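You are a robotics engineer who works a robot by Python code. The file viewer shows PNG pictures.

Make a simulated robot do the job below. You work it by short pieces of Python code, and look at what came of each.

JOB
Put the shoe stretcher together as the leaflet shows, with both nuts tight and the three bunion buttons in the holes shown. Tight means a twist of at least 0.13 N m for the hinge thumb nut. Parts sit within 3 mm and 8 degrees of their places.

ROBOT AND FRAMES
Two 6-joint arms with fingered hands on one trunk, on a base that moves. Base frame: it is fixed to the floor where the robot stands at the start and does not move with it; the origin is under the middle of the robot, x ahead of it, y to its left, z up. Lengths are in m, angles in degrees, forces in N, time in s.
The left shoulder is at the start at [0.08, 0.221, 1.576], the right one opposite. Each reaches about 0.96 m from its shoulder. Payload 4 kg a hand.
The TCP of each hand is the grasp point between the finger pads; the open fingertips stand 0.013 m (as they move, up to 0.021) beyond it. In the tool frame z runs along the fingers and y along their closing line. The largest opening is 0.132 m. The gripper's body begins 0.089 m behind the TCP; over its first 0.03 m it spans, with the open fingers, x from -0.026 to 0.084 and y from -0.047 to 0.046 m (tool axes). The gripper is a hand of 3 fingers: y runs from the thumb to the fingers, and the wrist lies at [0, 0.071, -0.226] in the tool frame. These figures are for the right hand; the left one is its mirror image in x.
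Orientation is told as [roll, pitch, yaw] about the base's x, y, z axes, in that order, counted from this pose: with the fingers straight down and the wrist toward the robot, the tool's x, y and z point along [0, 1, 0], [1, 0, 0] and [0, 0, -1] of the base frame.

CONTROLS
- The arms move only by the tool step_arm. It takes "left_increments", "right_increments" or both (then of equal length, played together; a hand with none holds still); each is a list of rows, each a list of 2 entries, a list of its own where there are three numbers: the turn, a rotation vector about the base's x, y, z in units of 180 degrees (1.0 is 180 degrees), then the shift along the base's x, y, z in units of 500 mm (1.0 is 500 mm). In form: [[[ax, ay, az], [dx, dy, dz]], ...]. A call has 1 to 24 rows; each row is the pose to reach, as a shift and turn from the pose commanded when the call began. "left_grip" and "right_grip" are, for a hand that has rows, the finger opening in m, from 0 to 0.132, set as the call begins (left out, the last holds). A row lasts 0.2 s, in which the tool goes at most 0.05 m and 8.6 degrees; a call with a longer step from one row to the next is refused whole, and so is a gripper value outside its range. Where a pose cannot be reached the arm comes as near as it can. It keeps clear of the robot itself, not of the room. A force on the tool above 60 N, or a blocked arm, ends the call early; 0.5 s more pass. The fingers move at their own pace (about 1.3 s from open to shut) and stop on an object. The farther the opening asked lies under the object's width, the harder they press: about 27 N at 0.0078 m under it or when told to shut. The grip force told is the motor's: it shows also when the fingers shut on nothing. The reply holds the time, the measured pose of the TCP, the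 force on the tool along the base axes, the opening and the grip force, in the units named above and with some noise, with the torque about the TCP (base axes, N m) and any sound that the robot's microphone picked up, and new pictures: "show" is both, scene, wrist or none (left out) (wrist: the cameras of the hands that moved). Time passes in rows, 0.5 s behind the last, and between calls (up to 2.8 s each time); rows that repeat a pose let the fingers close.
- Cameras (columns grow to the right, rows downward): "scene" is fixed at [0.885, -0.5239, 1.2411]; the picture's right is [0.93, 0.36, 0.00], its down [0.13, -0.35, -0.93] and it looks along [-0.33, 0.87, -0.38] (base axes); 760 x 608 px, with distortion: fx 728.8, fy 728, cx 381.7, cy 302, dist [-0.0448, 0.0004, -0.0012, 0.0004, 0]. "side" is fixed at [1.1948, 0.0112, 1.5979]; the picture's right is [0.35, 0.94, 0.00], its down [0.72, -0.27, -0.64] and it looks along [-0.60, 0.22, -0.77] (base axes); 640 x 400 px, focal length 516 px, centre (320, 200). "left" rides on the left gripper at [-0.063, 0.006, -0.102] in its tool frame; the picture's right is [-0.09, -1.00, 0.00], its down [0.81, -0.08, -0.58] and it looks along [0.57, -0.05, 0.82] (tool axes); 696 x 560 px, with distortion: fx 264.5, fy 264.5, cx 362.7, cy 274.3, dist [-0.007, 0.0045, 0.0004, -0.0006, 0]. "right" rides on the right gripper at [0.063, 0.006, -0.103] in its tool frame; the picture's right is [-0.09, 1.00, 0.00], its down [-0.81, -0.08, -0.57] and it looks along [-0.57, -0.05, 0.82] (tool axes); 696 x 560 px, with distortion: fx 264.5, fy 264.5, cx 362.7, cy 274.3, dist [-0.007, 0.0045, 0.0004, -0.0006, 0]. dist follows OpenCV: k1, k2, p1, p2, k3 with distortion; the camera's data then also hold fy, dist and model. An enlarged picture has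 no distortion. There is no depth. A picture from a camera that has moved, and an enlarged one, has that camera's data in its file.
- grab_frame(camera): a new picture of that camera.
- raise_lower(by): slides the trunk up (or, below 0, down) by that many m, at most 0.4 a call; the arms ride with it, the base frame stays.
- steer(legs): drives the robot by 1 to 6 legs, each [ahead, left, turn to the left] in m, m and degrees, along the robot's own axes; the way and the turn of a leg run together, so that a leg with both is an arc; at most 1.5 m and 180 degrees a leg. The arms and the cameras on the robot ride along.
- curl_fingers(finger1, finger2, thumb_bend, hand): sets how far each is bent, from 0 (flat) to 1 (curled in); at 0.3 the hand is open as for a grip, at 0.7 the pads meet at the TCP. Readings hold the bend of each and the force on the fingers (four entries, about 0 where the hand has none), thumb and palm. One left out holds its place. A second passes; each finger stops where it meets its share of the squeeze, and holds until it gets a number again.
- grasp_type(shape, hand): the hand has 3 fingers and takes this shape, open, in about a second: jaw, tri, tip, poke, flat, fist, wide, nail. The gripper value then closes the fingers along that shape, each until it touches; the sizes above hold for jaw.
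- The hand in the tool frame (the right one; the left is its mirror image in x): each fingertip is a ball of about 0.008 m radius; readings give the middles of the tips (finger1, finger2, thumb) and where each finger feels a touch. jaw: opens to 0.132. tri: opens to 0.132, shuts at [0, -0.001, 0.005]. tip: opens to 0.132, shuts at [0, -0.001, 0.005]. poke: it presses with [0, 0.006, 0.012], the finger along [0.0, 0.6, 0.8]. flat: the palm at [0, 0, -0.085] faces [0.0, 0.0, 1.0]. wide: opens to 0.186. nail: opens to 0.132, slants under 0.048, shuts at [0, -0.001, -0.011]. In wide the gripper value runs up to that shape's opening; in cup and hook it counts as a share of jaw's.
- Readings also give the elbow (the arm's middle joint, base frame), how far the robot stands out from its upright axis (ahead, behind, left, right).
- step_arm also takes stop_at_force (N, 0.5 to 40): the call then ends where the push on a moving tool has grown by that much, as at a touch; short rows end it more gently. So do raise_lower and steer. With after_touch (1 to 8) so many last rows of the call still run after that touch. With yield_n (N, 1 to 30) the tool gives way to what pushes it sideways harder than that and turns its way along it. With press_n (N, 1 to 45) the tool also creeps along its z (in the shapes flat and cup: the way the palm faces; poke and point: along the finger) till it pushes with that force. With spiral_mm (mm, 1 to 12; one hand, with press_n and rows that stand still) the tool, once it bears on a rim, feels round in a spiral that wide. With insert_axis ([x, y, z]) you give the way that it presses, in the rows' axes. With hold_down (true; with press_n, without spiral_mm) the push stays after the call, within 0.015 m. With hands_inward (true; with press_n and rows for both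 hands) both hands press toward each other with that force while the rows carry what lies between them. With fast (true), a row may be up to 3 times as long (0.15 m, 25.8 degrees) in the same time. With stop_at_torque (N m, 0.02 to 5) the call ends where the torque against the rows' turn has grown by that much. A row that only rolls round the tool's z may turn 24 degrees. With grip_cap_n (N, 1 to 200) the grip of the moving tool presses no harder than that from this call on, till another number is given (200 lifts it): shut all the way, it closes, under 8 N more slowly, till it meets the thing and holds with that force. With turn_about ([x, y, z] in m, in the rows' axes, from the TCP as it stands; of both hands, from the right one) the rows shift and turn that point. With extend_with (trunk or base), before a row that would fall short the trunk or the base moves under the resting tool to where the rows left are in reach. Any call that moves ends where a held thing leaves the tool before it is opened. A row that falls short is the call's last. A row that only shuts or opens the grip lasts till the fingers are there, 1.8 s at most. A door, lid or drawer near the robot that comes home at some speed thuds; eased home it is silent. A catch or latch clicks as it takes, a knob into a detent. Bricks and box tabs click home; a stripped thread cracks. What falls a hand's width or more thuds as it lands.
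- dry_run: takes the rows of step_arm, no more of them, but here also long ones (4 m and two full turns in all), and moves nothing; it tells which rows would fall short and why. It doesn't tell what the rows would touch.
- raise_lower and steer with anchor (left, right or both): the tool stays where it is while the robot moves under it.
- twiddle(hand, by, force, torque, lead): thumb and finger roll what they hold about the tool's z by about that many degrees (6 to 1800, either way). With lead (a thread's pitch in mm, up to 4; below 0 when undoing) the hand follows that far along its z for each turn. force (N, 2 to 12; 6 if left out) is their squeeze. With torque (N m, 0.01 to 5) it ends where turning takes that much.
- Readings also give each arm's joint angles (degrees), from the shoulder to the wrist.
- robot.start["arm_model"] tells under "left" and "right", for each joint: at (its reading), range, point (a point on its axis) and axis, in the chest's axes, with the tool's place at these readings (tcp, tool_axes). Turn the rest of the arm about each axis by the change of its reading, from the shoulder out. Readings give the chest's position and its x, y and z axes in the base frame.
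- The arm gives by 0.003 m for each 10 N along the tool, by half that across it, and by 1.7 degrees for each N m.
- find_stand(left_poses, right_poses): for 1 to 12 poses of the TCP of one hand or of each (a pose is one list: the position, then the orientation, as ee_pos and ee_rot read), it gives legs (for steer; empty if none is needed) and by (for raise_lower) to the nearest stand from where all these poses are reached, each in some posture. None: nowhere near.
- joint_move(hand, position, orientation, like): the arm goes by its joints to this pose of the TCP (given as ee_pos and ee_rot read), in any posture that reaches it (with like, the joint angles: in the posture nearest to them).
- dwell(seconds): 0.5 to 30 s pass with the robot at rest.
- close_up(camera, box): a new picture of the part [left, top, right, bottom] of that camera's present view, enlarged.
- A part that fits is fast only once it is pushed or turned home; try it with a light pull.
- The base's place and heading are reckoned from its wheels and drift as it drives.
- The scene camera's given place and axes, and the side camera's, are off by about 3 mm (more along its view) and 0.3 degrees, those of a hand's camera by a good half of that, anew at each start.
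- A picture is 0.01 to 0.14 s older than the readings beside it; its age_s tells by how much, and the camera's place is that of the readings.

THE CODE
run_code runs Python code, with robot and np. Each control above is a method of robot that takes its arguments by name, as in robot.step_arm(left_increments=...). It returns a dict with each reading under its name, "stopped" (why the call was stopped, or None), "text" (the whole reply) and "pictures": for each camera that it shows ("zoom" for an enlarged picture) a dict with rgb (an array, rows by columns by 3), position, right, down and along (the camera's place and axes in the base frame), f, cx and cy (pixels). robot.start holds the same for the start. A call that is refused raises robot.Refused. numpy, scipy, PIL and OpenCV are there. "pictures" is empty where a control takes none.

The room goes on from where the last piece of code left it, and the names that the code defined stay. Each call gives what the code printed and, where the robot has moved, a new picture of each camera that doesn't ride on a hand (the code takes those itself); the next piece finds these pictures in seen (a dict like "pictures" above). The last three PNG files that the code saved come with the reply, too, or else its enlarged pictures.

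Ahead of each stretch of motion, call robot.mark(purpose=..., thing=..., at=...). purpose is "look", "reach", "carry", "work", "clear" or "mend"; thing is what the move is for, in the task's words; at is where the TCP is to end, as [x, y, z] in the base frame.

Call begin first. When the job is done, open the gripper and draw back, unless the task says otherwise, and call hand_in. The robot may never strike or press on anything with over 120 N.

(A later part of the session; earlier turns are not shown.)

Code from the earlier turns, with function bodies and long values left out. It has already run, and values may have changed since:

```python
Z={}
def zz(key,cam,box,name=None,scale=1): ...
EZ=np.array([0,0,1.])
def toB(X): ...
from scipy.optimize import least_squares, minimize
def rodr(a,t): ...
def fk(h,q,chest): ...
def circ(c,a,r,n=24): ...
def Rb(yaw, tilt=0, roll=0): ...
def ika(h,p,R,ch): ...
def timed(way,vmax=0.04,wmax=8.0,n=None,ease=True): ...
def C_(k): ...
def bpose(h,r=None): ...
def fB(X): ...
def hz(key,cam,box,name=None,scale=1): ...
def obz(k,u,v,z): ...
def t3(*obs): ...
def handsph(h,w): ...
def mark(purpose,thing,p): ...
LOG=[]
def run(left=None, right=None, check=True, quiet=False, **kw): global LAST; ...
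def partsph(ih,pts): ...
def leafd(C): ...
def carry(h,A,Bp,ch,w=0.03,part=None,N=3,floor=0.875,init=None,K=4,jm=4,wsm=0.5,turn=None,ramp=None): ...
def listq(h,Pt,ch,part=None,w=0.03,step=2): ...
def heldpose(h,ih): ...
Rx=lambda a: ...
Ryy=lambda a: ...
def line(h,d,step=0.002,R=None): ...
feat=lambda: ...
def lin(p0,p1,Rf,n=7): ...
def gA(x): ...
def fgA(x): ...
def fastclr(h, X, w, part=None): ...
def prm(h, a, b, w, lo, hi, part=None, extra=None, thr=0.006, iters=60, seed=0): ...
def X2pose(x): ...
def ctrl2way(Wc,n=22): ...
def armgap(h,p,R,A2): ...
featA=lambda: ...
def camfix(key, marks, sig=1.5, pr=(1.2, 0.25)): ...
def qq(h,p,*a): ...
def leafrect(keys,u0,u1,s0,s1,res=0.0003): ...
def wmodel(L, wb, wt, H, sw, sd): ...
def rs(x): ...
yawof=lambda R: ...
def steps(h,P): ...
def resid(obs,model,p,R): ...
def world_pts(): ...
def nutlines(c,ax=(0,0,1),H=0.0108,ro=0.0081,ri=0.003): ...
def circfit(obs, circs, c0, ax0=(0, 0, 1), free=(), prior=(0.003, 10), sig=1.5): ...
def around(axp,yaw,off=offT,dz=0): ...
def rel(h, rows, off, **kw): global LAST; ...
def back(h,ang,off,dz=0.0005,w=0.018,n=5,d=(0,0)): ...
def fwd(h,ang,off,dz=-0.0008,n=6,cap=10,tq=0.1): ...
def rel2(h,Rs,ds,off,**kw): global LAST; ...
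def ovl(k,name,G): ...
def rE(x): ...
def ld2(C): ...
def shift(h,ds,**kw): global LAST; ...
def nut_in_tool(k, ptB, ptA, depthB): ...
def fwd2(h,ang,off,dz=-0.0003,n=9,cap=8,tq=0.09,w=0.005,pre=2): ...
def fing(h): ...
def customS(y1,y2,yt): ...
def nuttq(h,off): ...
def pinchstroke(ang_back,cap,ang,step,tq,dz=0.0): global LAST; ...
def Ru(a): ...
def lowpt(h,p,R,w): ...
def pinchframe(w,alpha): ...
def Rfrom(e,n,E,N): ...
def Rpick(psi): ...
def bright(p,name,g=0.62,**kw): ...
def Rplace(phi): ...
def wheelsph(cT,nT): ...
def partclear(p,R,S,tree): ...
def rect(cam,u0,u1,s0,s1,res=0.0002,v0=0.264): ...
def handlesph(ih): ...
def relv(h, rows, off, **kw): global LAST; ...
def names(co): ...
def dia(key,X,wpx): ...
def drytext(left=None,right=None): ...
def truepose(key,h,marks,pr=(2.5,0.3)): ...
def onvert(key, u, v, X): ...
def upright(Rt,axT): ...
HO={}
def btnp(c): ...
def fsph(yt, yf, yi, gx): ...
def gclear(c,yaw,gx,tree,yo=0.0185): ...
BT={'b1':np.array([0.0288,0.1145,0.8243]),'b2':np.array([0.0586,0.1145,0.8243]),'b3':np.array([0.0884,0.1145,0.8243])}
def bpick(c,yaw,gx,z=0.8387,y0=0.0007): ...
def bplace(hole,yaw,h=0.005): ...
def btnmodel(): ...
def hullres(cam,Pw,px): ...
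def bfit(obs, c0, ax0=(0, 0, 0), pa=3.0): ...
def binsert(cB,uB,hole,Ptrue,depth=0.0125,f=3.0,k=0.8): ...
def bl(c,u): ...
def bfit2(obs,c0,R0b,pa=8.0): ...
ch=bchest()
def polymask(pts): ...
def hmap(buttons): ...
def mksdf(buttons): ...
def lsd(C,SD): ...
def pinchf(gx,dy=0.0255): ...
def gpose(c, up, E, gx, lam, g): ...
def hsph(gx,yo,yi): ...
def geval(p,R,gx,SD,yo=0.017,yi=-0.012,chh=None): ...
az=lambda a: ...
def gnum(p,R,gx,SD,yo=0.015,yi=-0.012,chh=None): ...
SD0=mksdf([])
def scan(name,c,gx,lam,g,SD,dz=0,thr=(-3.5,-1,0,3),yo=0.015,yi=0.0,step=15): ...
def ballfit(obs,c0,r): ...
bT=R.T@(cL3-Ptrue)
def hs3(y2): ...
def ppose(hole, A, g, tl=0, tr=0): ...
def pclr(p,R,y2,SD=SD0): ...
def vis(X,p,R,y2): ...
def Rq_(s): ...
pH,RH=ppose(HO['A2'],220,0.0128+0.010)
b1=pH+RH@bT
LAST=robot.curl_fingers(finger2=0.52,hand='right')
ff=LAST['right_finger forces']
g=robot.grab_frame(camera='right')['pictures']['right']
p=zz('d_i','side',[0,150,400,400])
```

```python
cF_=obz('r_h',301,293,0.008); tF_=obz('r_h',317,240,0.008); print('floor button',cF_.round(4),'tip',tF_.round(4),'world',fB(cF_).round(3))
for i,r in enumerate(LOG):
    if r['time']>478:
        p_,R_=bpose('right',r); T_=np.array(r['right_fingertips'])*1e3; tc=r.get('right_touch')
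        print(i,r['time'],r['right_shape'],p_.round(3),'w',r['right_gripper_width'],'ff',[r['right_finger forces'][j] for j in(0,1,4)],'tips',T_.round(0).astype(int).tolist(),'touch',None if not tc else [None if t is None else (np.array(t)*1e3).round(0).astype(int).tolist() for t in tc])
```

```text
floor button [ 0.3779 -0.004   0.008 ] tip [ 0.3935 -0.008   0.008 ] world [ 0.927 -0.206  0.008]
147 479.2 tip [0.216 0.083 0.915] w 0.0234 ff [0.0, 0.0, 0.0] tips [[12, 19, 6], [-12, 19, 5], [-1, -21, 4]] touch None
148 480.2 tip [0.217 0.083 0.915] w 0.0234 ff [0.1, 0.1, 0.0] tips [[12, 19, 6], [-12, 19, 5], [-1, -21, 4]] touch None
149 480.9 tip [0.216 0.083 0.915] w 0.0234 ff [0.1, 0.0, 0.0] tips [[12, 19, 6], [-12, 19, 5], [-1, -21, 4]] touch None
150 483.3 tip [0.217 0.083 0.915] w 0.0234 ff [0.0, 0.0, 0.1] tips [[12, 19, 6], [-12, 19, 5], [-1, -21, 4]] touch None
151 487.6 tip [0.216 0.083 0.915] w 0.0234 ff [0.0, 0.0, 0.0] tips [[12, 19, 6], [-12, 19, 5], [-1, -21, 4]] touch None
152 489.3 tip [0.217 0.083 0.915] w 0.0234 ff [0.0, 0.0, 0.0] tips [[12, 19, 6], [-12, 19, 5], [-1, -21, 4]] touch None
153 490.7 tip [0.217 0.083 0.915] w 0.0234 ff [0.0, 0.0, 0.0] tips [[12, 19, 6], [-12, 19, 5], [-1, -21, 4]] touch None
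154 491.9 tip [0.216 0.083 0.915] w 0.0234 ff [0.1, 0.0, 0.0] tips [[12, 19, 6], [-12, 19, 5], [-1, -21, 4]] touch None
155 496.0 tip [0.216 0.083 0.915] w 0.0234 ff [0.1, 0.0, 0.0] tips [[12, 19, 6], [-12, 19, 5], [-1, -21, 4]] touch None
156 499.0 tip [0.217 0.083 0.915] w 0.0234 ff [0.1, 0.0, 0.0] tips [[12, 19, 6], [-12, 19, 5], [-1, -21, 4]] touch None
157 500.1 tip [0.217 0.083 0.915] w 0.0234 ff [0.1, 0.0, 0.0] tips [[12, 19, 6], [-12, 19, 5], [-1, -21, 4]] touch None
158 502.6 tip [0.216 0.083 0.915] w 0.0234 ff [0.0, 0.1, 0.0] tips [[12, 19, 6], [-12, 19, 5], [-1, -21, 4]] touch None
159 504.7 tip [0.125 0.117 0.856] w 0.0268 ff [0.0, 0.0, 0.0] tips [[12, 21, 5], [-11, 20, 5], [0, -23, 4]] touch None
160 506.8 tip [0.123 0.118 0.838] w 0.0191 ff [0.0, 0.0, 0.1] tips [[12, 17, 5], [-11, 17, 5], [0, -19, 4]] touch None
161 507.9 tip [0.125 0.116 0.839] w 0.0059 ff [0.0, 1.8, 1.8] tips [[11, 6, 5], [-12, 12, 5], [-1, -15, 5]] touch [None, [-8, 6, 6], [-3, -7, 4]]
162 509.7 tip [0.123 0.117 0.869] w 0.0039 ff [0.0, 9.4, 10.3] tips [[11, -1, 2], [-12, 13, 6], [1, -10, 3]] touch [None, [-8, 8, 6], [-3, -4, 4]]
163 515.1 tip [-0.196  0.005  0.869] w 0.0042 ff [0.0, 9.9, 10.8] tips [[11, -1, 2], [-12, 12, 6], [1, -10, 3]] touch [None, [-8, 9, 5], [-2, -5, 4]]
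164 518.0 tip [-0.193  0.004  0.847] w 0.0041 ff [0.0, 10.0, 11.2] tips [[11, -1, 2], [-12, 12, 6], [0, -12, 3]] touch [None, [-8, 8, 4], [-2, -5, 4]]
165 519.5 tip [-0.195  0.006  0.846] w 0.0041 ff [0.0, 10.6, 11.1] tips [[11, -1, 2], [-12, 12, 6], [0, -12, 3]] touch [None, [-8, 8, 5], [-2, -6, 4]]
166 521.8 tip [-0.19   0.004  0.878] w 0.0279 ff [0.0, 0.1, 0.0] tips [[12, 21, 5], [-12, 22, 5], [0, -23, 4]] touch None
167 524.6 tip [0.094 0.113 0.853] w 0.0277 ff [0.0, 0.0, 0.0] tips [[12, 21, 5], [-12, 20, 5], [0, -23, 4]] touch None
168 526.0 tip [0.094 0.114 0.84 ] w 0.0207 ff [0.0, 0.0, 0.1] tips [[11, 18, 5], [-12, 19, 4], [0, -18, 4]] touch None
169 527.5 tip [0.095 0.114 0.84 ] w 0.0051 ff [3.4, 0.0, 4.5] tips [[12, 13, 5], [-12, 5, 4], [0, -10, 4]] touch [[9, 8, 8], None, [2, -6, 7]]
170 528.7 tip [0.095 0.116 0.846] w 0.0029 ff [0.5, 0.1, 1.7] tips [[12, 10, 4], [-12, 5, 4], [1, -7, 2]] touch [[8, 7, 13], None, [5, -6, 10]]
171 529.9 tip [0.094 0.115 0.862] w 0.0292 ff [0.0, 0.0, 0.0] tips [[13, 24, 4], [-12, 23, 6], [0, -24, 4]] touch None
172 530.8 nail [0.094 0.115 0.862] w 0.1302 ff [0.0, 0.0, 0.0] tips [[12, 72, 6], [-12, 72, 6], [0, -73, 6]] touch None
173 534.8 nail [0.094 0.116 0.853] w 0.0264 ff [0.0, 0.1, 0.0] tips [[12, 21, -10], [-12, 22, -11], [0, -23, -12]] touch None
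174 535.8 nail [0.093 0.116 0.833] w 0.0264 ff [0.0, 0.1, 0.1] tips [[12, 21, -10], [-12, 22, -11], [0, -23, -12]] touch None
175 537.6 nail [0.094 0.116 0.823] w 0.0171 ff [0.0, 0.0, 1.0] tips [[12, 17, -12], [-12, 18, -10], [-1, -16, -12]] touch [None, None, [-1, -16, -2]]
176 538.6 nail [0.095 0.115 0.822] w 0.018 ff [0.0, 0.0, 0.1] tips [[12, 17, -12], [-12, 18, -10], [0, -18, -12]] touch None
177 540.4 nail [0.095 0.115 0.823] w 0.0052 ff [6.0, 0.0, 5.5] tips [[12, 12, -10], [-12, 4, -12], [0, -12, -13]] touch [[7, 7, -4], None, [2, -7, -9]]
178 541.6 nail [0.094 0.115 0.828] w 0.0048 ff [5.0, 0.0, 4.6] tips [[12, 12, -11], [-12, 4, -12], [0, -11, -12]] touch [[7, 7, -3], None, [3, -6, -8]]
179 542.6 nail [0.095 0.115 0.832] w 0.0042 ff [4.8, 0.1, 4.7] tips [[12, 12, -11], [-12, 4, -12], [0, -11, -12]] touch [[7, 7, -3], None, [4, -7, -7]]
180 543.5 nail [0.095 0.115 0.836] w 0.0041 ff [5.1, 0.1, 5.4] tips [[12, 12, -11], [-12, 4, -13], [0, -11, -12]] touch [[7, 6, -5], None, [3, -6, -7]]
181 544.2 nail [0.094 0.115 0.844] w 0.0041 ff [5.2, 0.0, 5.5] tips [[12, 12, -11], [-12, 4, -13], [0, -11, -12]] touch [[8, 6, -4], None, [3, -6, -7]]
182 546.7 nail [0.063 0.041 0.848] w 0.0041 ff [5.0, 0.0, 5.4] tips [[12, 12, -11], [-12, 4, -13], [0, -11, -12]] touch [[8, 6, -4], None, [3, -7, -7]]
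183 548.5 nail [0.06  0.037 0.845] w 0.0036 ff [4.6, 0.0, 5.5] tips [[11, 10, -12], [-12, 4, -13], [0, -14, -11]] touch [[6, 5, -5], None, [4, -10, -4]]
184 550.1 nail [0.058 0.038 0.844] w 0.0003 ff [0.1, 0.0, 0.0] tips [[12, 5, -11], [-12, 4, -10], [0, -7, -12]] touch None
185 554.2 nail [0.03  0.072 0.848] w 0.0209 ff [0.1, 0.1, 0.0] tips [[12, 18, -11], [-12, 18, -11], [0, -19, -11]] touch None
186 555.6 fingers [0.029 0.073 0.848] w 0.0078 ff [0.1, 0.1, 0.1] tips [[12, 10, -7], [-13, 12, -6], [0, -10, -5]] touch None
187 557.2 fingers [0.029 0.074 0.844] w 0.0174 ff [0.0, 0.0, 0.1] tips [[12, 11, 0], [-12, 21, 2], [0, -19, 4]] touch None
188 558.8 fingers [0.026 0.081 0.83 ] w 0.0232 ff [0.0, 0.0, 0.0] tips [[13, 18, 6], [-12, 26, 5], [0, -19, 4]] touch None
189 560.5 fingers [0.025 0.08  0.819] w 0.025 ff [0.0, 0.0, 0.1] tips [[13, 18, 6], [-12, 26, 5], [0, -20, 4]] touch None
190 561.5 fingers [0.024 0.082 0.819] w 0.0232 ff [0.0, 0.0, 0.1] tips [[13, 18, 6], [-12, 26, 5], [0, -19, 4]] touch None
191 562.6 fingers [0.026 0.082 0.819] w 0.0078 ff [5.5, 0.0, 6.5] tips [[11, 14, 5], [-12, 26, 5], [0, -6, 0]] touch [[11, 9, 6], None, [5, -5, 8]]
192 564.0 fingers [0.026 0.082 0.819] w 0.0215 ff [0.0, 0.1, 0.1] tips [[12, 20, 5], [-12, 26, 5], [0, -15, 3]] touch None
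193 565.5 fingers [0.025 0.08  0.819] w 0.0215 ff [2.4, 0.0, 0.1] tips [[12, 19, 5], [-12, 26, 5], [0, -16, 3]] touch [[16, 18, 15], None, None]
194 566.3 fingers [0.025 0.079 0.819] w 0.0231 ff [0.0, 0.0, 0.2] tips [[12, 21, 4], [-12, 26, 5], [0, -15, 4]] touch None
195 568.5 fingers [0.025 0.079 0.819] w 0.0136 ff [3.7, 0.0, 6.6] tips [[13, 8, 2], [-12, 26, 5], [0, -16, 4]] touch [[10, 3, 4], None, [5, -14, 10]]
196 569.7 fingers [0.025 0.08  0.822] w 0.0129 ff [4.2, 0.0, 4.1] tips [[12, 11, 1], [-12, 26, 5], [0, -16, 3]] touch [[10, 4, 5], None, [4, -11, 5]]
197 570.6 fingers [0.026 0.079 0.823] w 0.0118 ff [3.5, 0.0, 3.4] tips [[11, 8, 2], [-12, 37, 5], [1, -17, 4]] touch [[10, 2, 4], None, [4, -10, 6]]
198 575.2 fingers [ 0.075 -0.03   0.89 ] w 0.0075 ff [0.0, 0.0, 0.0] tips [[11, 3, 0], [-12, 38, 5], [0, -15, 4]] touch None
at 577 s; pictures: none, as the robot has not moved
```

```python
def nailfinger(x,yt,sgn):
    t=np.array([x,sgn*yt,-0.0112]); dip=np.array([x,sgn*(yt+0.021),-0.0135]); pip=np.array([x,sgn*(yt*0.6+0.046),-0.047]); b=np.array([x,sgn*0.031,-0.09]); S=[]
    for a,c,ra,rc in((b,pip,0.011,0.013),(pip,dip,0.013,0.011),(dip,t,0.0095,0.008)):
        for s in np.linspace(0,1,5): S.append([*(a+(c-a)*s),ra+(rc-ra)*s])
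    S[9][3]=0.0095
    S+=[[x+s*0.005,dip[1],dip[2],0.009] for s in(-1,1)]+[[x+s*0.004,sgn*(yt+d),-0.0028,0.0012] for s in(-1,1) for d in(-0.004,0.003)]
    return S
def nsph(y1=0.0085,y2=0.0085,yt=0.0135): return np.vstack([nailfinger(0.012,y1,1),nailfinger(-0.012,y2,1),nailfinger(0,yt,-1),handsph('right',0.01)[45:]])
def nclr(p,R,SD,S=None):
    S=nsph() if S is None else S; return round(1e3*float((lsd(p+S[:,:3]@R.T,SD)-S[:,3]).min()),1)
SDa=mksdf([]); SDb=mksdf([HO['B1']]); SDc=mksdf([HO['B1'],HO['A2']]); SDr=mksdf([BT['b1']]); SDr2=mksdf([BT['b2']])
for nm,c,SD,dz in(('b2',BT['b2'],SDr,0.002),('b1',BT['b1'],SDr2,0.002),('B1',HO['B1'],SDa,0.006),('A2',HO['A2'],SDb,0.006),('B3',HO['B3'],SDc,0.006)):
    print(nm,c)
    for yw in range(60,346,15):
        R=Rb(yw); p=np.r_[c[:2],c[2]-0.0016+dz]; q=ika('right',p,R,ch)
        print('   ',yw,nclr(p,R,SD),nclr(p,R,SD,nsph(0.014,0.014,0.018)),None if q is None else q.round().astype(int).tolist(),end='\n')
```

```text
b2 [0.0586 0.1145 0.8243]
    60 1.8 1.8 [-13, 33, 25, 10, -97, 13]
    75 1.8 1.8 [-15, 34, 22, 1, -97, 2]
    90 1.8 1.8 [-17, 33, 24, -7, -97, -9]
    105 1.7 1.8 [-19, 31, 29, -15, -97, -21]
    120 -1.2 -1.1 [-20, 27, 35, -23, -96, -33]
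    135 -5.0 -5.0 [-22, 24, 41, -30, -93, -45]
    150 -8.0 -8.1 [-23, 20, 47, -35, -88, -56]
    165 -7.7 -7.8 [-24, 16, 53, -40, -81, -68]
    180 -5.5 -4.8 [-24, 12, 58, -42, -73, -80]
    195 -7.7 -7.8 [-24, 9, 63, -43, -64, -92]
    210 -8.0 -8.1 [-22, 6, 66, -40, -54, -106]
    225 -5.0 -5.0 [-21, 4, 69, -34, -45, -124]
    240 -1.2 -1.1 [-18, 2, 71, -22, -37, -146]
    255 1.7 1.8 [-15, 2, 72, -3, -34, -175]
    270 1.8 1.8 [-12, 2, 71, 17, -36, 155]
    285 1.8 1.8 [-10, 3, 70, 31, -42, 130]
    300 1.8 1.8 [-8, 5, 67, 39, -52, 111]
    315 1.8 1.8 [-6, 8, 64, 42, -61, 96]
    330 -1.8 -0.0 [-6, 11, 60, 42, -71, 84]
    345 -6.1 -5.9 [-6, 15, 55, 40, -79, 72]
b1 [0.0288 0.1145 0.8243]
    60 -1.1 -1.0 [-16, 30, 31, 12, -99, 16]
    75 1.6 1.8 [-18, 31, 28, 3, -99, 5]
    90 1.8 1.8 [-20, 31, 28, -5, -99, -7]
    105 1.8 1.8 [-22, 29, 32, -13, -99, -18]
    120 1.8 1.8 [-24, 26, 37, -21, -98, -30]
    135 1.8 1.8 [-26, 23, 42, -28, -95, -42]
    150 -1.7 -0.2 [-27, 19, 48, -34, -90, -54]
    165 -5.8 -6.0 [-28, 16, 53, -39, -84, -65]
    180 -8.0 -8.2 [-28, 12, 58, -42, -76, -77]
    195 -5.8 -6.0 [-28, 9, 63, -43, -67, -89]
    210 -1.7 -0.2 [-27, 6, 67, -41, -57, -103]
    225 1.8 1.8 [-25, 3, 70, -36, -48, -119]
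    240 1.8 1.8 [-23, 2, 72, -26, -39, -140]
    255 1.8 1.8 [-20, 1, 73, -8, -34, -168]
    270 1.8 1.8 [-17, 1, 73, 12, -35, 162]
    285 1.6 1.8 [-14, 2, 71, 28, -41, 136]
    300 -1.1 -1.0 [-12, 4, 69, 37, -49, 116]
    315 -5.1 -5.2 [-10, 6, 66, 42, -59, 100]
    330 -8.0 -8.2 [-10, 9, 62, 42, -69, 87]
    345 -7.6 -7.7 [-9, 13, 58, 41, -77, 75]
B1 [0.0583 0.0327 0.8313]
    60 -2.2 -2.4 [-10, 11, 62, 8, -112, 12]
    75 -2.2 -2.4 [-12, 12, 61, 0, -113, -1]
    90 -2.2 -2.4 [-15, 11, 62, -9, -112, -14]
    105 -2.2 -2.4 [-17, 10, 63, -17, -110, -26]
    120 -2.0 -2.2 [-19, 8, 66, -25, -106, -39]
    135 -1.0 -0.8 [-21, 6, 68, -31, -100, -50]
    150 2.8 1.7 [-22, 4, 72, -36, -94, -62]
    165 1.1 -2.8 [-23, 1, 75, -39, -86, -73]
    180 -1.1 -2.2 [-23, -2, 78, -41, -77, -84]
    195 -2.1 -2.9 [-23, -5, 81, -41, -67, -96]
    210 -2.2 -4.1 [-21, -8, 84, -38, -56, -110]
    225 -2.2 -3.9 [-19, -9, 85, -31, -46, -128]
    240 -2.2 -2.4 [-16, -11, 87, -18, -39, -152]
    255 -2.1 -2.4 [-12, -11, 87, 1, -36, 179]
    270 -2.2 -2.4 [-8, -11, 86, 20, -39, 149]
    285 -2.2 -3.3 [-5, -9, 85, 32, -47, 126]
    300 -2.2 -4.0 [-3, -7, 83, 39, -57, 109]
    315 -2.2 -3.5 [-1, -5, 81, 41, -68, 95]
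    330 -1.9 -2.1 [-1, -2, 78, 41, -77, 83]
    345 0.3 0.7 [-1, 1, 75, 39, -86, 72]
A2 [ 0.0815 -0.023   0.8313]
    60 -1.0 -1.6 [-4, 4, 71, 4, -115, 7]
    75 -2.2 -2.4 [-7, 4, 71, -4, -115, -6]
    90 -2.0 -2.2 [-9, 3, 72, -13, -113, -19]
    105 -2.0 -2.2 [-12, 2, 74, -21, -110, -32]
    120 -1.8 -2.0 [-14, 0, 76, -27, -105, -44]
    135 -2.2 -2.4 [-16, -2, 78, -33, -99, -55]
    150 -2.1 -2.3 [-17, -5, 81, -37, -92, -66]
    165 -1.9 -2.1 [-18, -7, 83, -40, -83, -77]
    180 -1.3 -1.3 [-18, -10, 86, -41, -73, -88]
    195 2.0 2.4 [-17, -13, 88, -41, -63, -101]
    210 5.8 5.8 [-15, -15, 90, -37, -52, -116]
    225 5.8 5.8 [-11, -17, 92, -28, -42, -136]
    240 5.8 5.8 [-7, -18, 92, -11, -36, -164]
    255 2.9 4.1 [-3, -18, 92, 11, -36, 164]
    270 -0.8 -0.9 [1, -17, 92, 27, -42, 136]
    285 -2.2 -2.4 [4, -15, 90, 37, -52, 116]
    300 -2.2 -2.4 [7, -13, 88, 41, -63, 101]
    315 -2.0 -2.2 [8, -10, 86, 41, -73, 88]
    330 -1.8 -1.9 [8, -7, 84, 40, -83, 77]
    345 -0.7 -1.2 [7, -5, 81, 37, -92, 66]
B3 [0.1054 0.0225 0.8314]
    60 2.5 0.3 [-3, 13, 60, 4, -112, 6]
    75 3.6 0.8 [-6, 13, 60, -5, -112, -7]
    90 5.9 5.9 [-8, 12, 61, -13, -111, -20]
    105 5.9 5.9 [-10, 10, 63, -21, -108, -32]
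    120 5.4 5.4 [-12, 8, 66, -28, -103, -45]
    135 1.7 -0.3 [-14, 6, 69, -34, -97, -56]
    150 3.0 -0.5 [-15, 3, 72, -38, -90, -67]
    165 0.0 0.2 [-16, 0, 76, -41, -81, -79]
    180 -1.4 -1.6 [-15, -3, 79, -41, -72, -90]
    195 -1.2 -1.7 [-14, -5, 81, -40, -61, -103]
    210 0.4 -1.0 [-12, -8, 84, -35, -51, -119]
    225 -1.5 -1.7 [-9, -9, 85, -26, -42, -139]
    240 -1.2 -1.5 [-6, -10, 86, -9, -37, -166]
    255 0.4 1.4 [-2, -10, 86, 11, -37, 163]
    270 4.2 0.7 [1, -9, 85, 27, -43, 137]
    285 5.9 4.9 [4, -7, 84, 36, -52, 117]
    300 5.9 5.9 [6, -5, 81, 40, -62, 102]
    315 5.9 5.9 [7, -3, 78, 41, -72, 89]
    330 2.3 0.4 [7, 0, 75, 40, -82, 78]
    345 0.9 -1.5 [6, 3, 72, 37, -90, 66]
at 577 s; pictures: none, as the robot has not moved
```

```python
def Rn_(yw,dn=2.0):
    R=Rb(yw); a=np.cross(R[:,1],[0,0,-1.]); return rodr(a/np.linalg.norm(a),np.radians(dn))@R
print(Rn_(230)[:,1].round(3))
P,R=bpose('right'); S=handsph('right',0.132); print('open here',nclr(P,R,SD0,S))
Rk=Rn_(230); pk=np.r_[BT['b1'][:2],0.846]-np.r_[(Rk@[0,0.003,0])[:2],0]
q0=ika('right',P,R,ch); q1=ika('right',pk,Rk,ch); print(q0.round(),q1.round())
way=[(P,R)]+[(np.array(p_),fk('right',q0+(q1-q0)*s,ch)[1]) for p_,s in(((0.066,0.0,0.905),0.25),((0.048,0.05,0.905),0.6),((0.034,0.10,0.885),0.9))]+[(pk+[0,0,0.014],Rk),(pk,Rk)]
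Pt=timed(way,0.025,8.0); print(len(Pt))
for i,(p_,R_) in enumerate(Pt):
    w=max(0.018,0.132-0.012*i); print(i,p_.round(3),nclr(p_,R_,SD0,handsph('right',w)),nclr(p_,R_,SD0,nsph(w/2+0.008,w/2+0.008,w/2+0.008)),ika('right',p_,R_,ch).round())
print(drytext(right=Pt))
```

```text
[-0.642 -0.766 -0.035]
open here 24.0
[ -41.  -28.   84. -118.  -44.  -87.] [ -25.    1.   76.  -34.  -47. -126.]
11
0 [ 0.073 -0.024  0.894] 24.0 24.0 [ -42.  -27.   86. -111.  -45.  -92.]
1 [ 0.07  -0.014  0.901] 24.0 24.0 [ -43.  -26.   89.  -99.  -47. -100.]
2 [0.066 0.    0.905] 24.0 24.0 [ -42.  -22.   91.  -88.  -50. -107.]
3 [0.06  0.016 0.905] 24.0 24.0 [ -40.  -19.   93.  -77.  -51. -113.]
4 [0.054 0.033 0.905] 21.3 20.8 [ -38.  -16.   93.  -67.  -53. -118.]
5 [0.048 0.051 0.905] 21.5 24.0 [ -36.  -12.   93.  -59.  -55. -122.]
6 [0.041 0.071 0.901] 24.0 24.0 [ -32.   -9.   91.  -49.  -55. -125.]
7 [0.036 0.092 0.89 ] 24.0 24.0 [ -29.   -5.   88.  -41.  -54. -127.]
8 [0.032 0.111 0.875] 24.0 24.0 [ -26.   -1.   83.  -35.  -52. -128.]
9 [0.031 0.117 0.857] 18.2 24.0 [ -25.    0.   78.  -33.  -48. -127.]
10 [0.031 0.117 0.846] 7.2 22.5 [ -25.    1.   76.  -34.  -47. -126.]
OK
at 577 s; pictures: scene, side
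```

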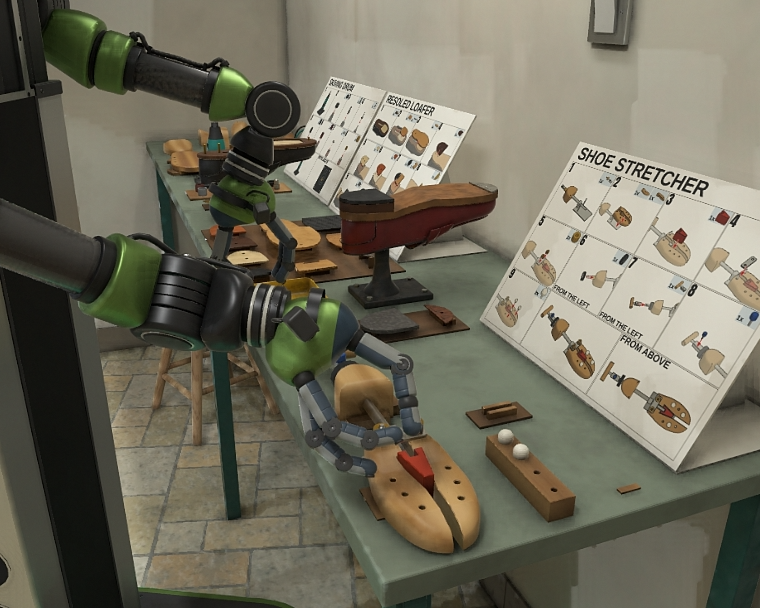

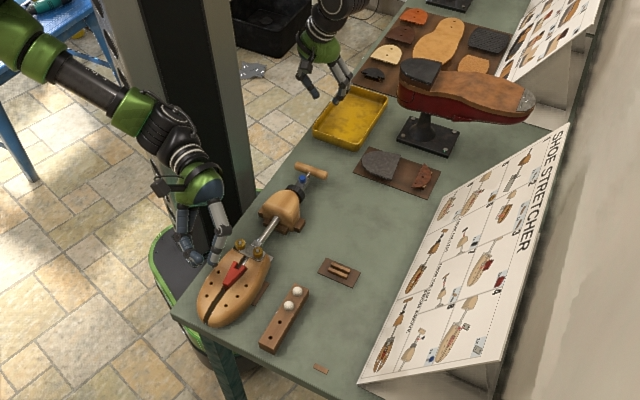

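```python
pk[2]=0.840
mark('reach','bunion button',np.r_[pk[:2],0.8225])
LAST=robot.grasp_type(shape='nail',hand='right'); LOG.append(LAST)
P,R=bpose('right')
way=[(P,R)]+way[1:-2]+[(pk+[0,0,0.016],Rk),(pk,Rk)]
Pt=timed(way,0.025,8.0,n=12)
run(right=Pt,right_grip=0.018,grip_cap_n=200); fing('right')
p=zz('s_j','scene',[470,400,550,464]); bright(p,'a.png')
p=zz('d_j','side',[265,262,335,312]); bright(p,'b.png')
hz('r_j','right',[300,200,420,320]); bright(Z['r_j'],'c.png')
```

```text
t 580.4 stopped: None
  right [0.0284 0.118  0.8414] yaw -130.2 lean [-0.016 -0.025] F [-0.2 -0.5  0.1] M [0.   0.   0.02] w 0.0176 g 0.1 q [ -25.    1.   76.  -34.  -46. -126.]
['right_finger forces: [0.0, 0.0, 0.0, 0.0, 0.1, 0.1]', 'right_fingertips: [[0.012, 0.0167, -0.0115], [-0.0116, 0.0178, -0.0109], [0.0007, -0.0178, -0.0121]]']
at 580 s; pictures: scene, side, a.png, b.png, c.png
```

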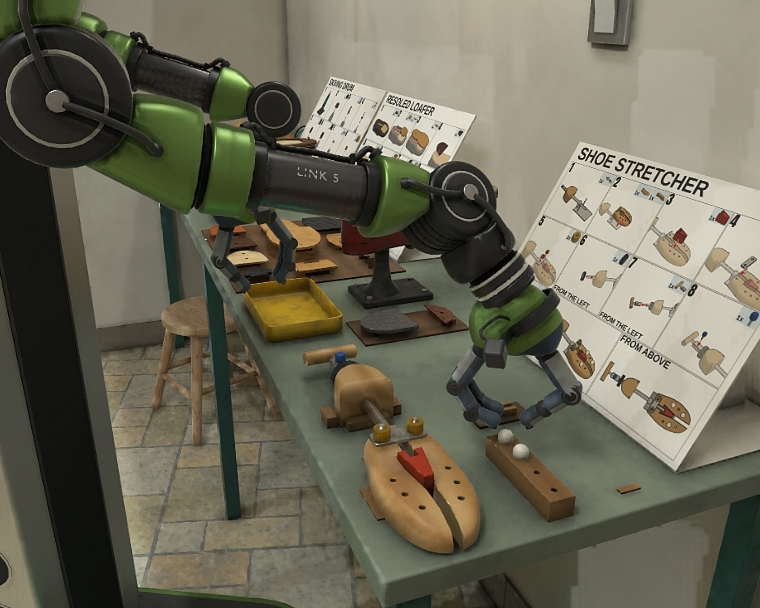

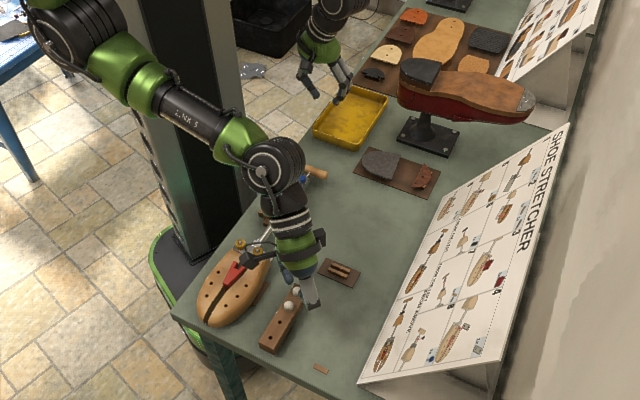

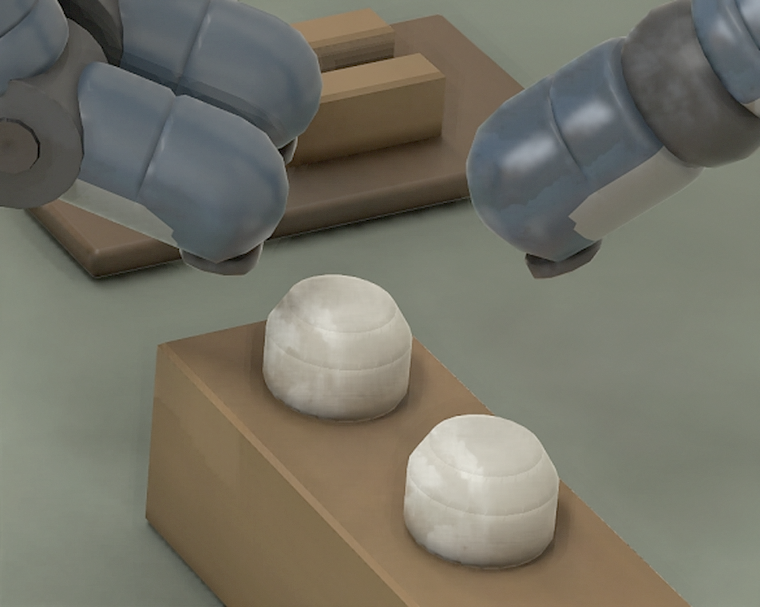

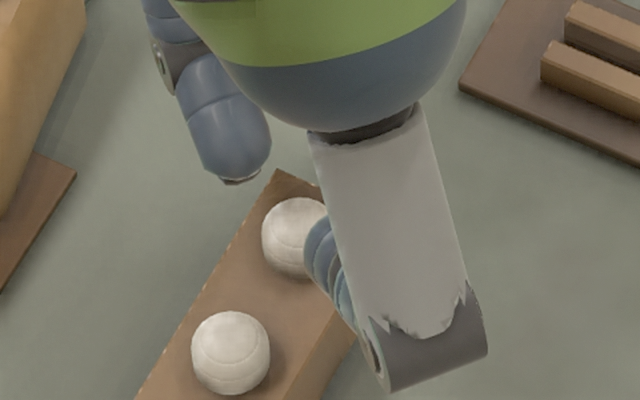

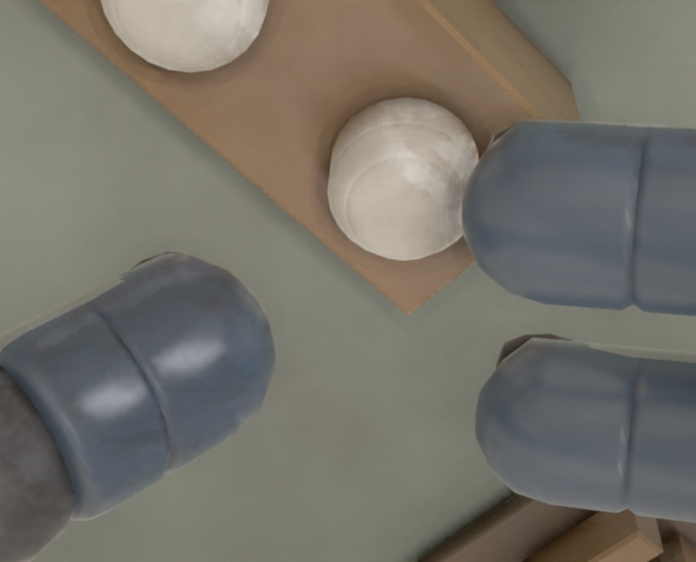

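```python
def handfit(obs,tipsT,r=0.008):
    # obs: (key, tip index, outline pixels); solves a shift of the hand against its reading
    P,R=bpose('right')
    def res(x):
        out=[]
        for k,i,px in obs:
            o=toB(C_(k)['position'])
            for u,v in px:
                d=obz(k,u,v,0.8)-o; d/=np.linalg.norm(d); w=P+x*1e-3+R@tipsT[i]-o; out.append((np.linalg.norm(w-d*(w@d))-r)*1e3)
        return np.r_[out,x/10]
    s=least_squares(res,np.zeros(3)); print('true',(P+s.x*1e-3).round(4),'d',s.x.round(1),'res',s.fun[:-3].round(1)); return P+s.x*1e-3
NT=lambda y1,y2,yt:np.array([[0.012,y1,-0.011],[-0.012,y2,-0.011],[0,-yt,-0.0117]])
Ptrue=handfit([('s_j',0,[(288,180),(283,160),(282,215),(262,247),(240,258)]),('s_j',1,[(321,85),(315,55),(312,120),(297,138)]),('s_j',2,[(467,170),(475,135),(475,210),(495,240),(525,255)]),
  ('d_j',0,[(200,160),(222,177),(250,177),(268,155),(270,135)]),('d_j',2,[(305,255),(312,228),(312,280)])],NT(0.0173,0.0173,0.018))
P,R=bpose('right'); print('b1 in tool (fixed cams)',(R.T@(BT['b1']-Ptrue)).round(4))
c,u_=bfit([('r_j','head',[(328,185),(345,125),(400,97),(455,115),(478,155),(440,252),(400,260),(355,240)])],BT['b1'],pa=0.3)
print('b1 in tool (hand cam)',(R.T@(c-P)).round(4))
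c=C_('r_j'); T_=P+NT(0.0173,0.0173,0.018)@R.T
bright(c,'c.png',lines=[circ(fB(x),fB(x)-c['position'],0.008) for x in T_]+[circ(fB(BT['b1']+(P-Ptrue)+[0,0,a]),EZ,r) for a,r in((0.0006,0.0082),(0.007,0.0082),(0.0102,0.0067))])
```

```text
true [0.0283 0.1187 0.8412] d [-0.1  0.7 -0.2] res [ 1.   1.1  0.5  0.3 -0.1  0.3  0.4  0.2  0.   0.8  1.1  0.6  0.8  0.5 -0.7 -0.4  0.5  0.4  0.3  0.5  1.   0.6]
b1 in tool (fixed cams) [0.0032 0.0034 0.0168]
base [0.029  0.1162 0.8224] up [0. 0. 1.] tip [0.029  0.1161 0.8099] sd [0.3  0.3  0.78 0.3  0.3 ] res 0.7
b1 in tool (hand cam) [0.0017 0.0016 0.019 ]
at 580 s; pictures: c.png
```

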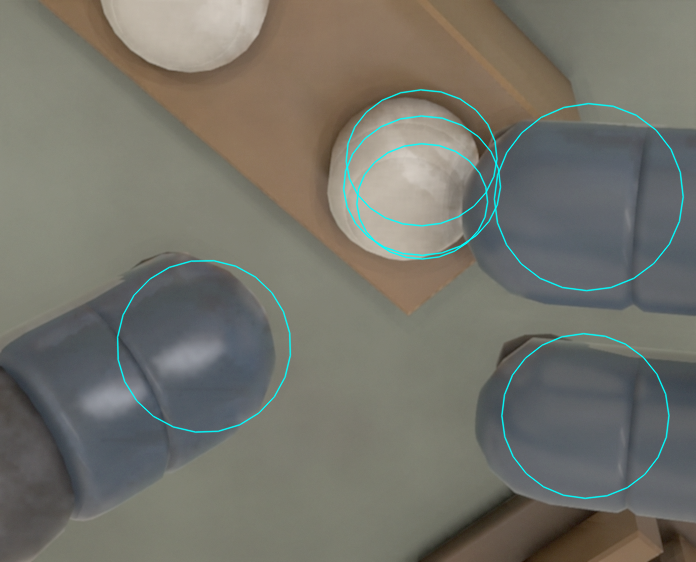

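```python
d=BT['b1']-R@np.array([0,0.003,-0.002])-Ptrue; d[2]=0; print(d.round(4))
r=shift('right',[d*0.8+[0,0,-0.002],d+[0,0,-0.006],d+[0,0,-0.011],d+[0,0,-0.015],d+[0,0,-0.0172],d+[0,0,-0.0185],d+[0,0,-0.0195],d+[0,0,-0.0205]],stop_at_force=1.6); fing('right')
p=zz('s_k','scene',[475,412,545,468]); bright(p,'a.png')
p=zz('d_k','side',[265,266,335,316]); bright(p,'b.png')
hz('r_k','right',[300,200,420,320]); bright(Z['r_k'],'c.png')
```

```text
[ 0.0025 -0.0019  0.    ]
t 582.6 stopped: stopped in row 8 (right hand): the force on the tool changed by as much as was asked; the commanded pose now lies on the row's line, as far along as the tool got
  right [0.0323 0.1179 0.8225] yaw -130.1 lean [-0.018 -0.026] F [ 0.6 -0.5 -0.2] M [-0.01  0.05  0.02] w 0.0175 g 0.0 q [ -24.    2.   71.  -36.  -43. -123.]
  > stopped in row 8 (right hand): the force on the tool changed by as much as was asked; the commanded pose now lies on the row's line, as far along as the tool got
['right_finger forces: [0.0, 0.1, 0.0, 0.0, 0.1, 0.1]', 'right_fingertips: [[0.012, 0.0167, -0.0115], [-0.0116, 0.0178, -0.0109], [0.0007, -0.0178, -0.0121]]']
at 583 s; pictures: scene, side, a.png, b.png, c.png
```

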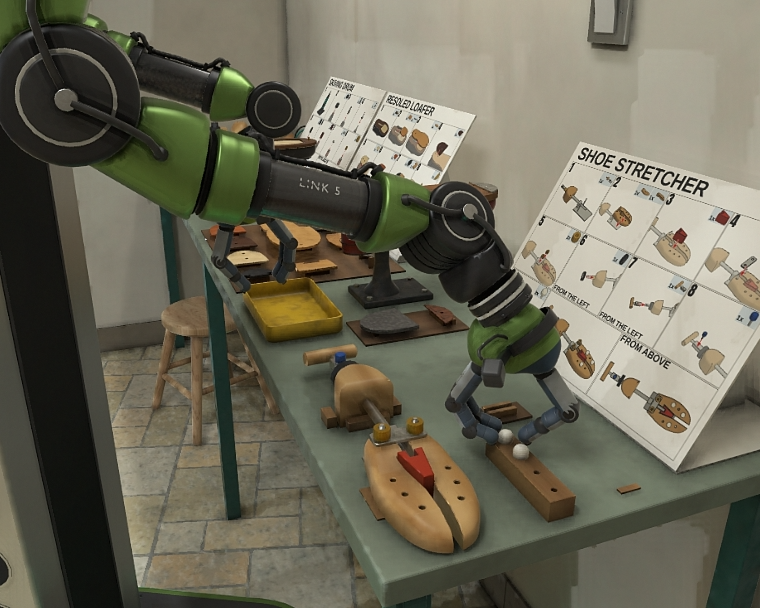

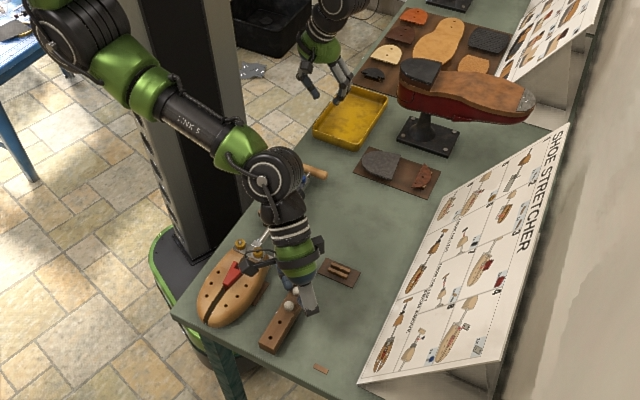

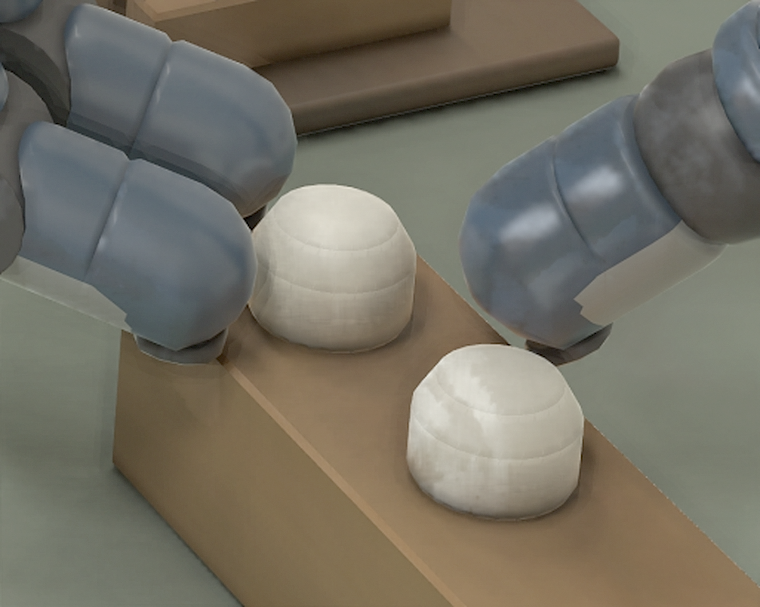

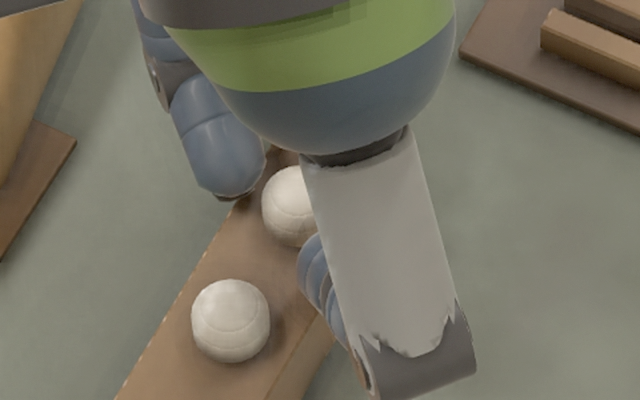

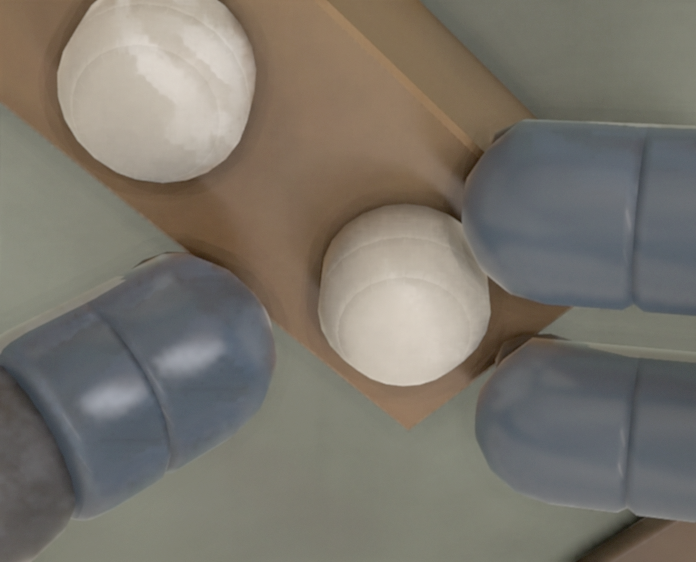

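```python
Ptrue=handfit([('s_k',0,[(257,270),(250,235),(248,300),(225,331),(190,345)]),('s_k',1,[(297,145),(291,112),(288,180),(268,204)]),('s_k',2,[(459,245),(468,205),(468,285),(490,317),(525,340)]),
  ('d_k',0,[(194,177),(215,194),(243,195),(261,175),(265,152)]),('d_k',2,[(297,272),(304,245),(303,297)])],NT(0.0168,0.0168,0.018),r=0.0085)
P,R=bpose('right'); print('b1 in tool',(R.T@(BT['b1']-Ptrue)).round(4))
print('nail tips',t3(('s_k',220,358),('d_k',243,198)))
p=zz('s_k2','scene',[483,432,533,456]); bright(p,'a.png')
```

```text
true [0.0295 0.1171 0.8231] d [-2.8 -0.9  0.6] res [ 0.2  0.1 -0.  -0.1 -0.5 -0.  -0.1  0.  -0.1 -0.1 -0.  -0.1  0.1  0.5 -0.8 -0.4  0.4  0.1  0.   0.2  0.1  0.9]
b1 in tool [ 0.0011  0.0024 -0.0013]
nail tips (array([0.03  , 0.1014, 0.8234]), [0.2, 0.2])
at 583 s; pictures: a.png
```

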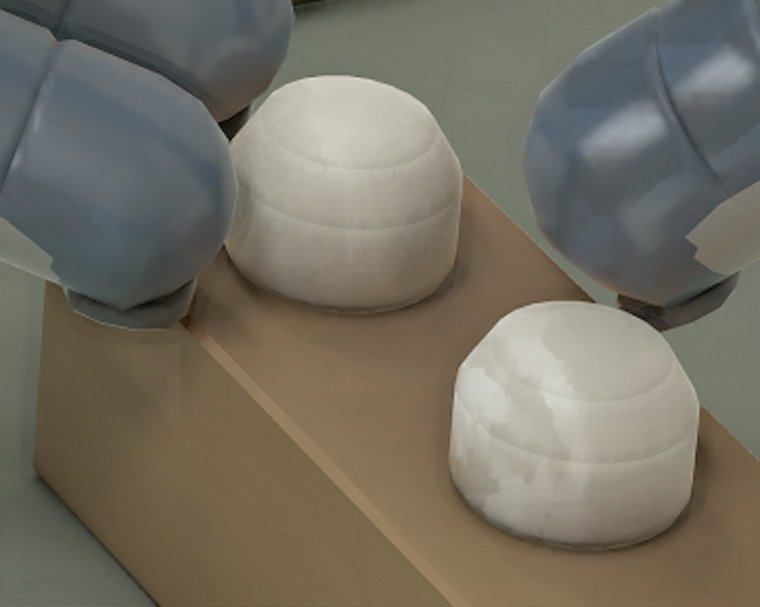

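```python
dx=R@np.array([0.0008,0,0]); dx[2]=0.0001
r=shift('right',[dx,dx,dx,dx,dx],right_grip=0.0,grip_cap_n=8); fing('right')
p=zz('s_l','scene',[475,412,545,468]); bright(p,'a.png')
p=zz('d_l','side',[265,266,335,316]); bright(p,'b.png')
hz('r_l','right',[320,220,400,300]); bright(Z['r_l'],'c.png')
```

```text
t 584.6 stopped: None
  right [0.0329 0.1172 0.8219] yaw -130.1 lean [-0.018 -0.026] F [-1.4 -1.2  0.6] M [-0.02  0.02 -0.01] w 0.007 g 7.7 q [ -24.    2.   71.  -36.  -43. -123.]
['right_finger forces: [4.8, 5.6, 0.1, 0.0, 5.1, 0.0]', 'right_fingertips: [[0.0114, 0.0121, -0.0111], [-0.0132, 0.0119, -0.0118], [0.0004, -0.0114, -0.0133]]', 'right_touch: [[0.0078, 0.0065, -0.0036], [-0.007, 0.0066, -0.0044], [0.0001, -0.0055, -0.01]]']
at 585 s; pictures: scene, side, a.png, b.png, c.png
```

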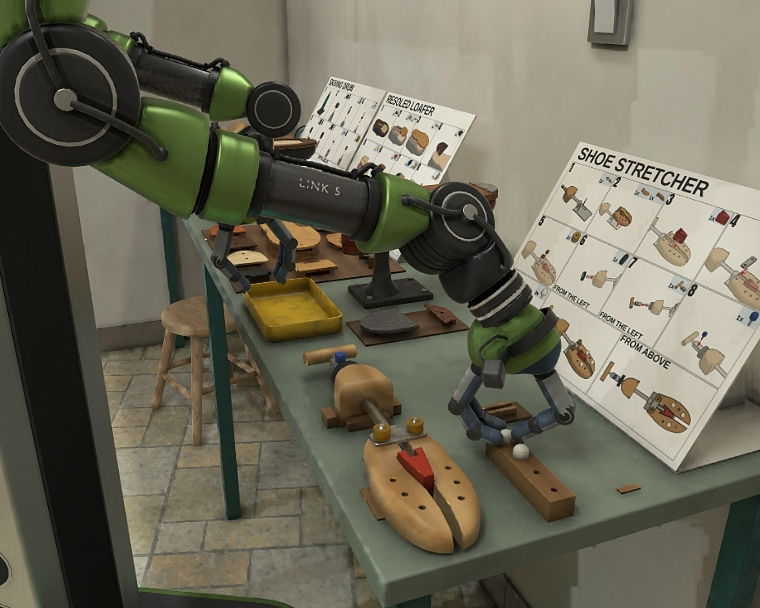

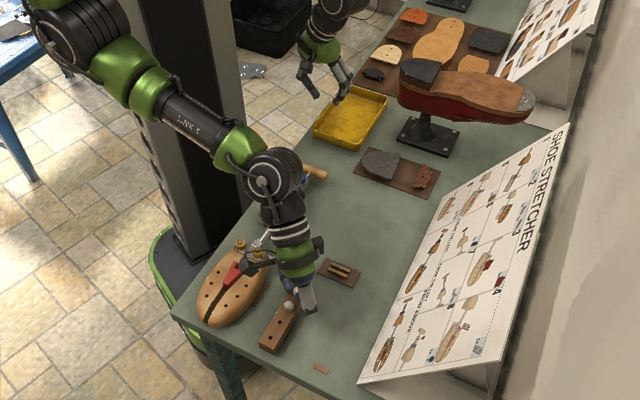

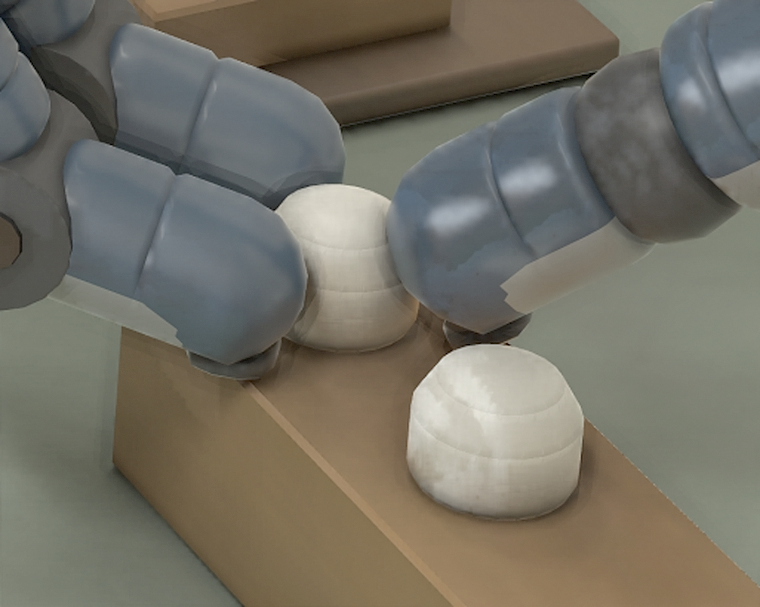

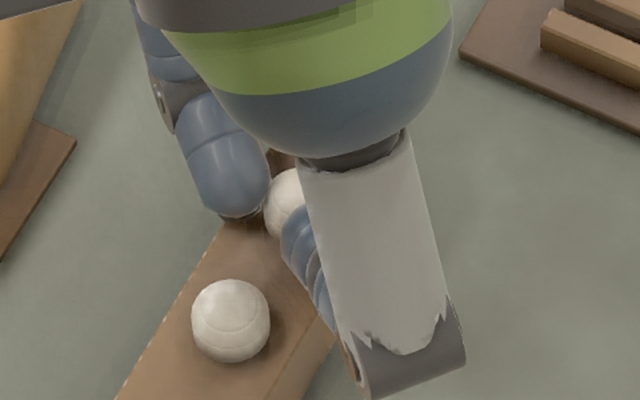

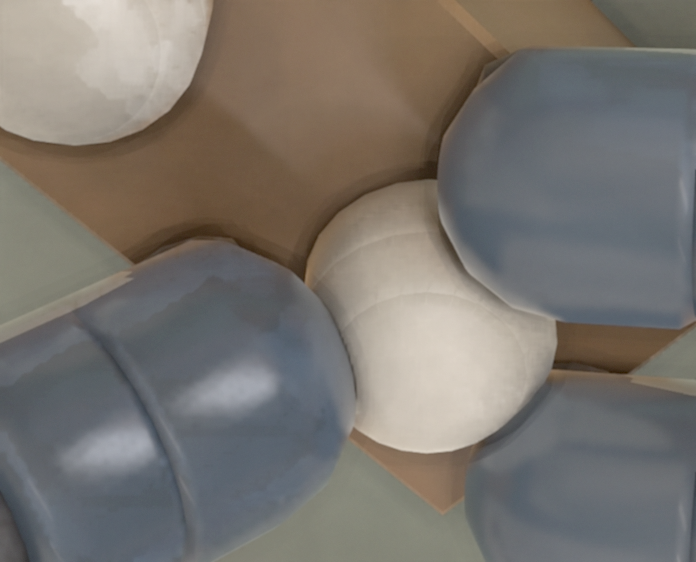

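```python
mark('carry','bunion button',np.r_[HO['A2'][:2],0.838])
r=shift('right',[[0,0,0.0015],[0,0,0.004],[0,0,0.007]]); fing('right')
p=zz('s_m','scene',[475,406,545,462]); bright(p,'a.png')
hz('r_m','right',[320,205,400,285]); bright(Z['r_m'],'c.png')
```

```text
t 585.6 stopped: None
  right [0.0313 0.1171 0.8293] yaw -130.1 lean [-0.018 -0.026] F [-0.8 -0.9 -0.3] M [ 0.02 -0.03 -0.01] w 0.0069 g 7.9 q [ -24.    1.   73.  -35.  -44. -124.]
['right_finger forces: [5.5, 5.4, 0.1, 0.0, 5.6, 0.1]', 'right_fingertips: [[0.0114, 0.0121, -0.0111], [-0.0132, 0.0119, -0.0118], [0.0004, -0.0114, -0.0133]]', 'right_touch: [[0.0076, 0.0063, -0.0041], [-0.0067, 0.0066, -0.0043], [-0.0002, -0.0056, -0.0099]]']
at 586 s; pictures: scene, side, a.png, c.png
```

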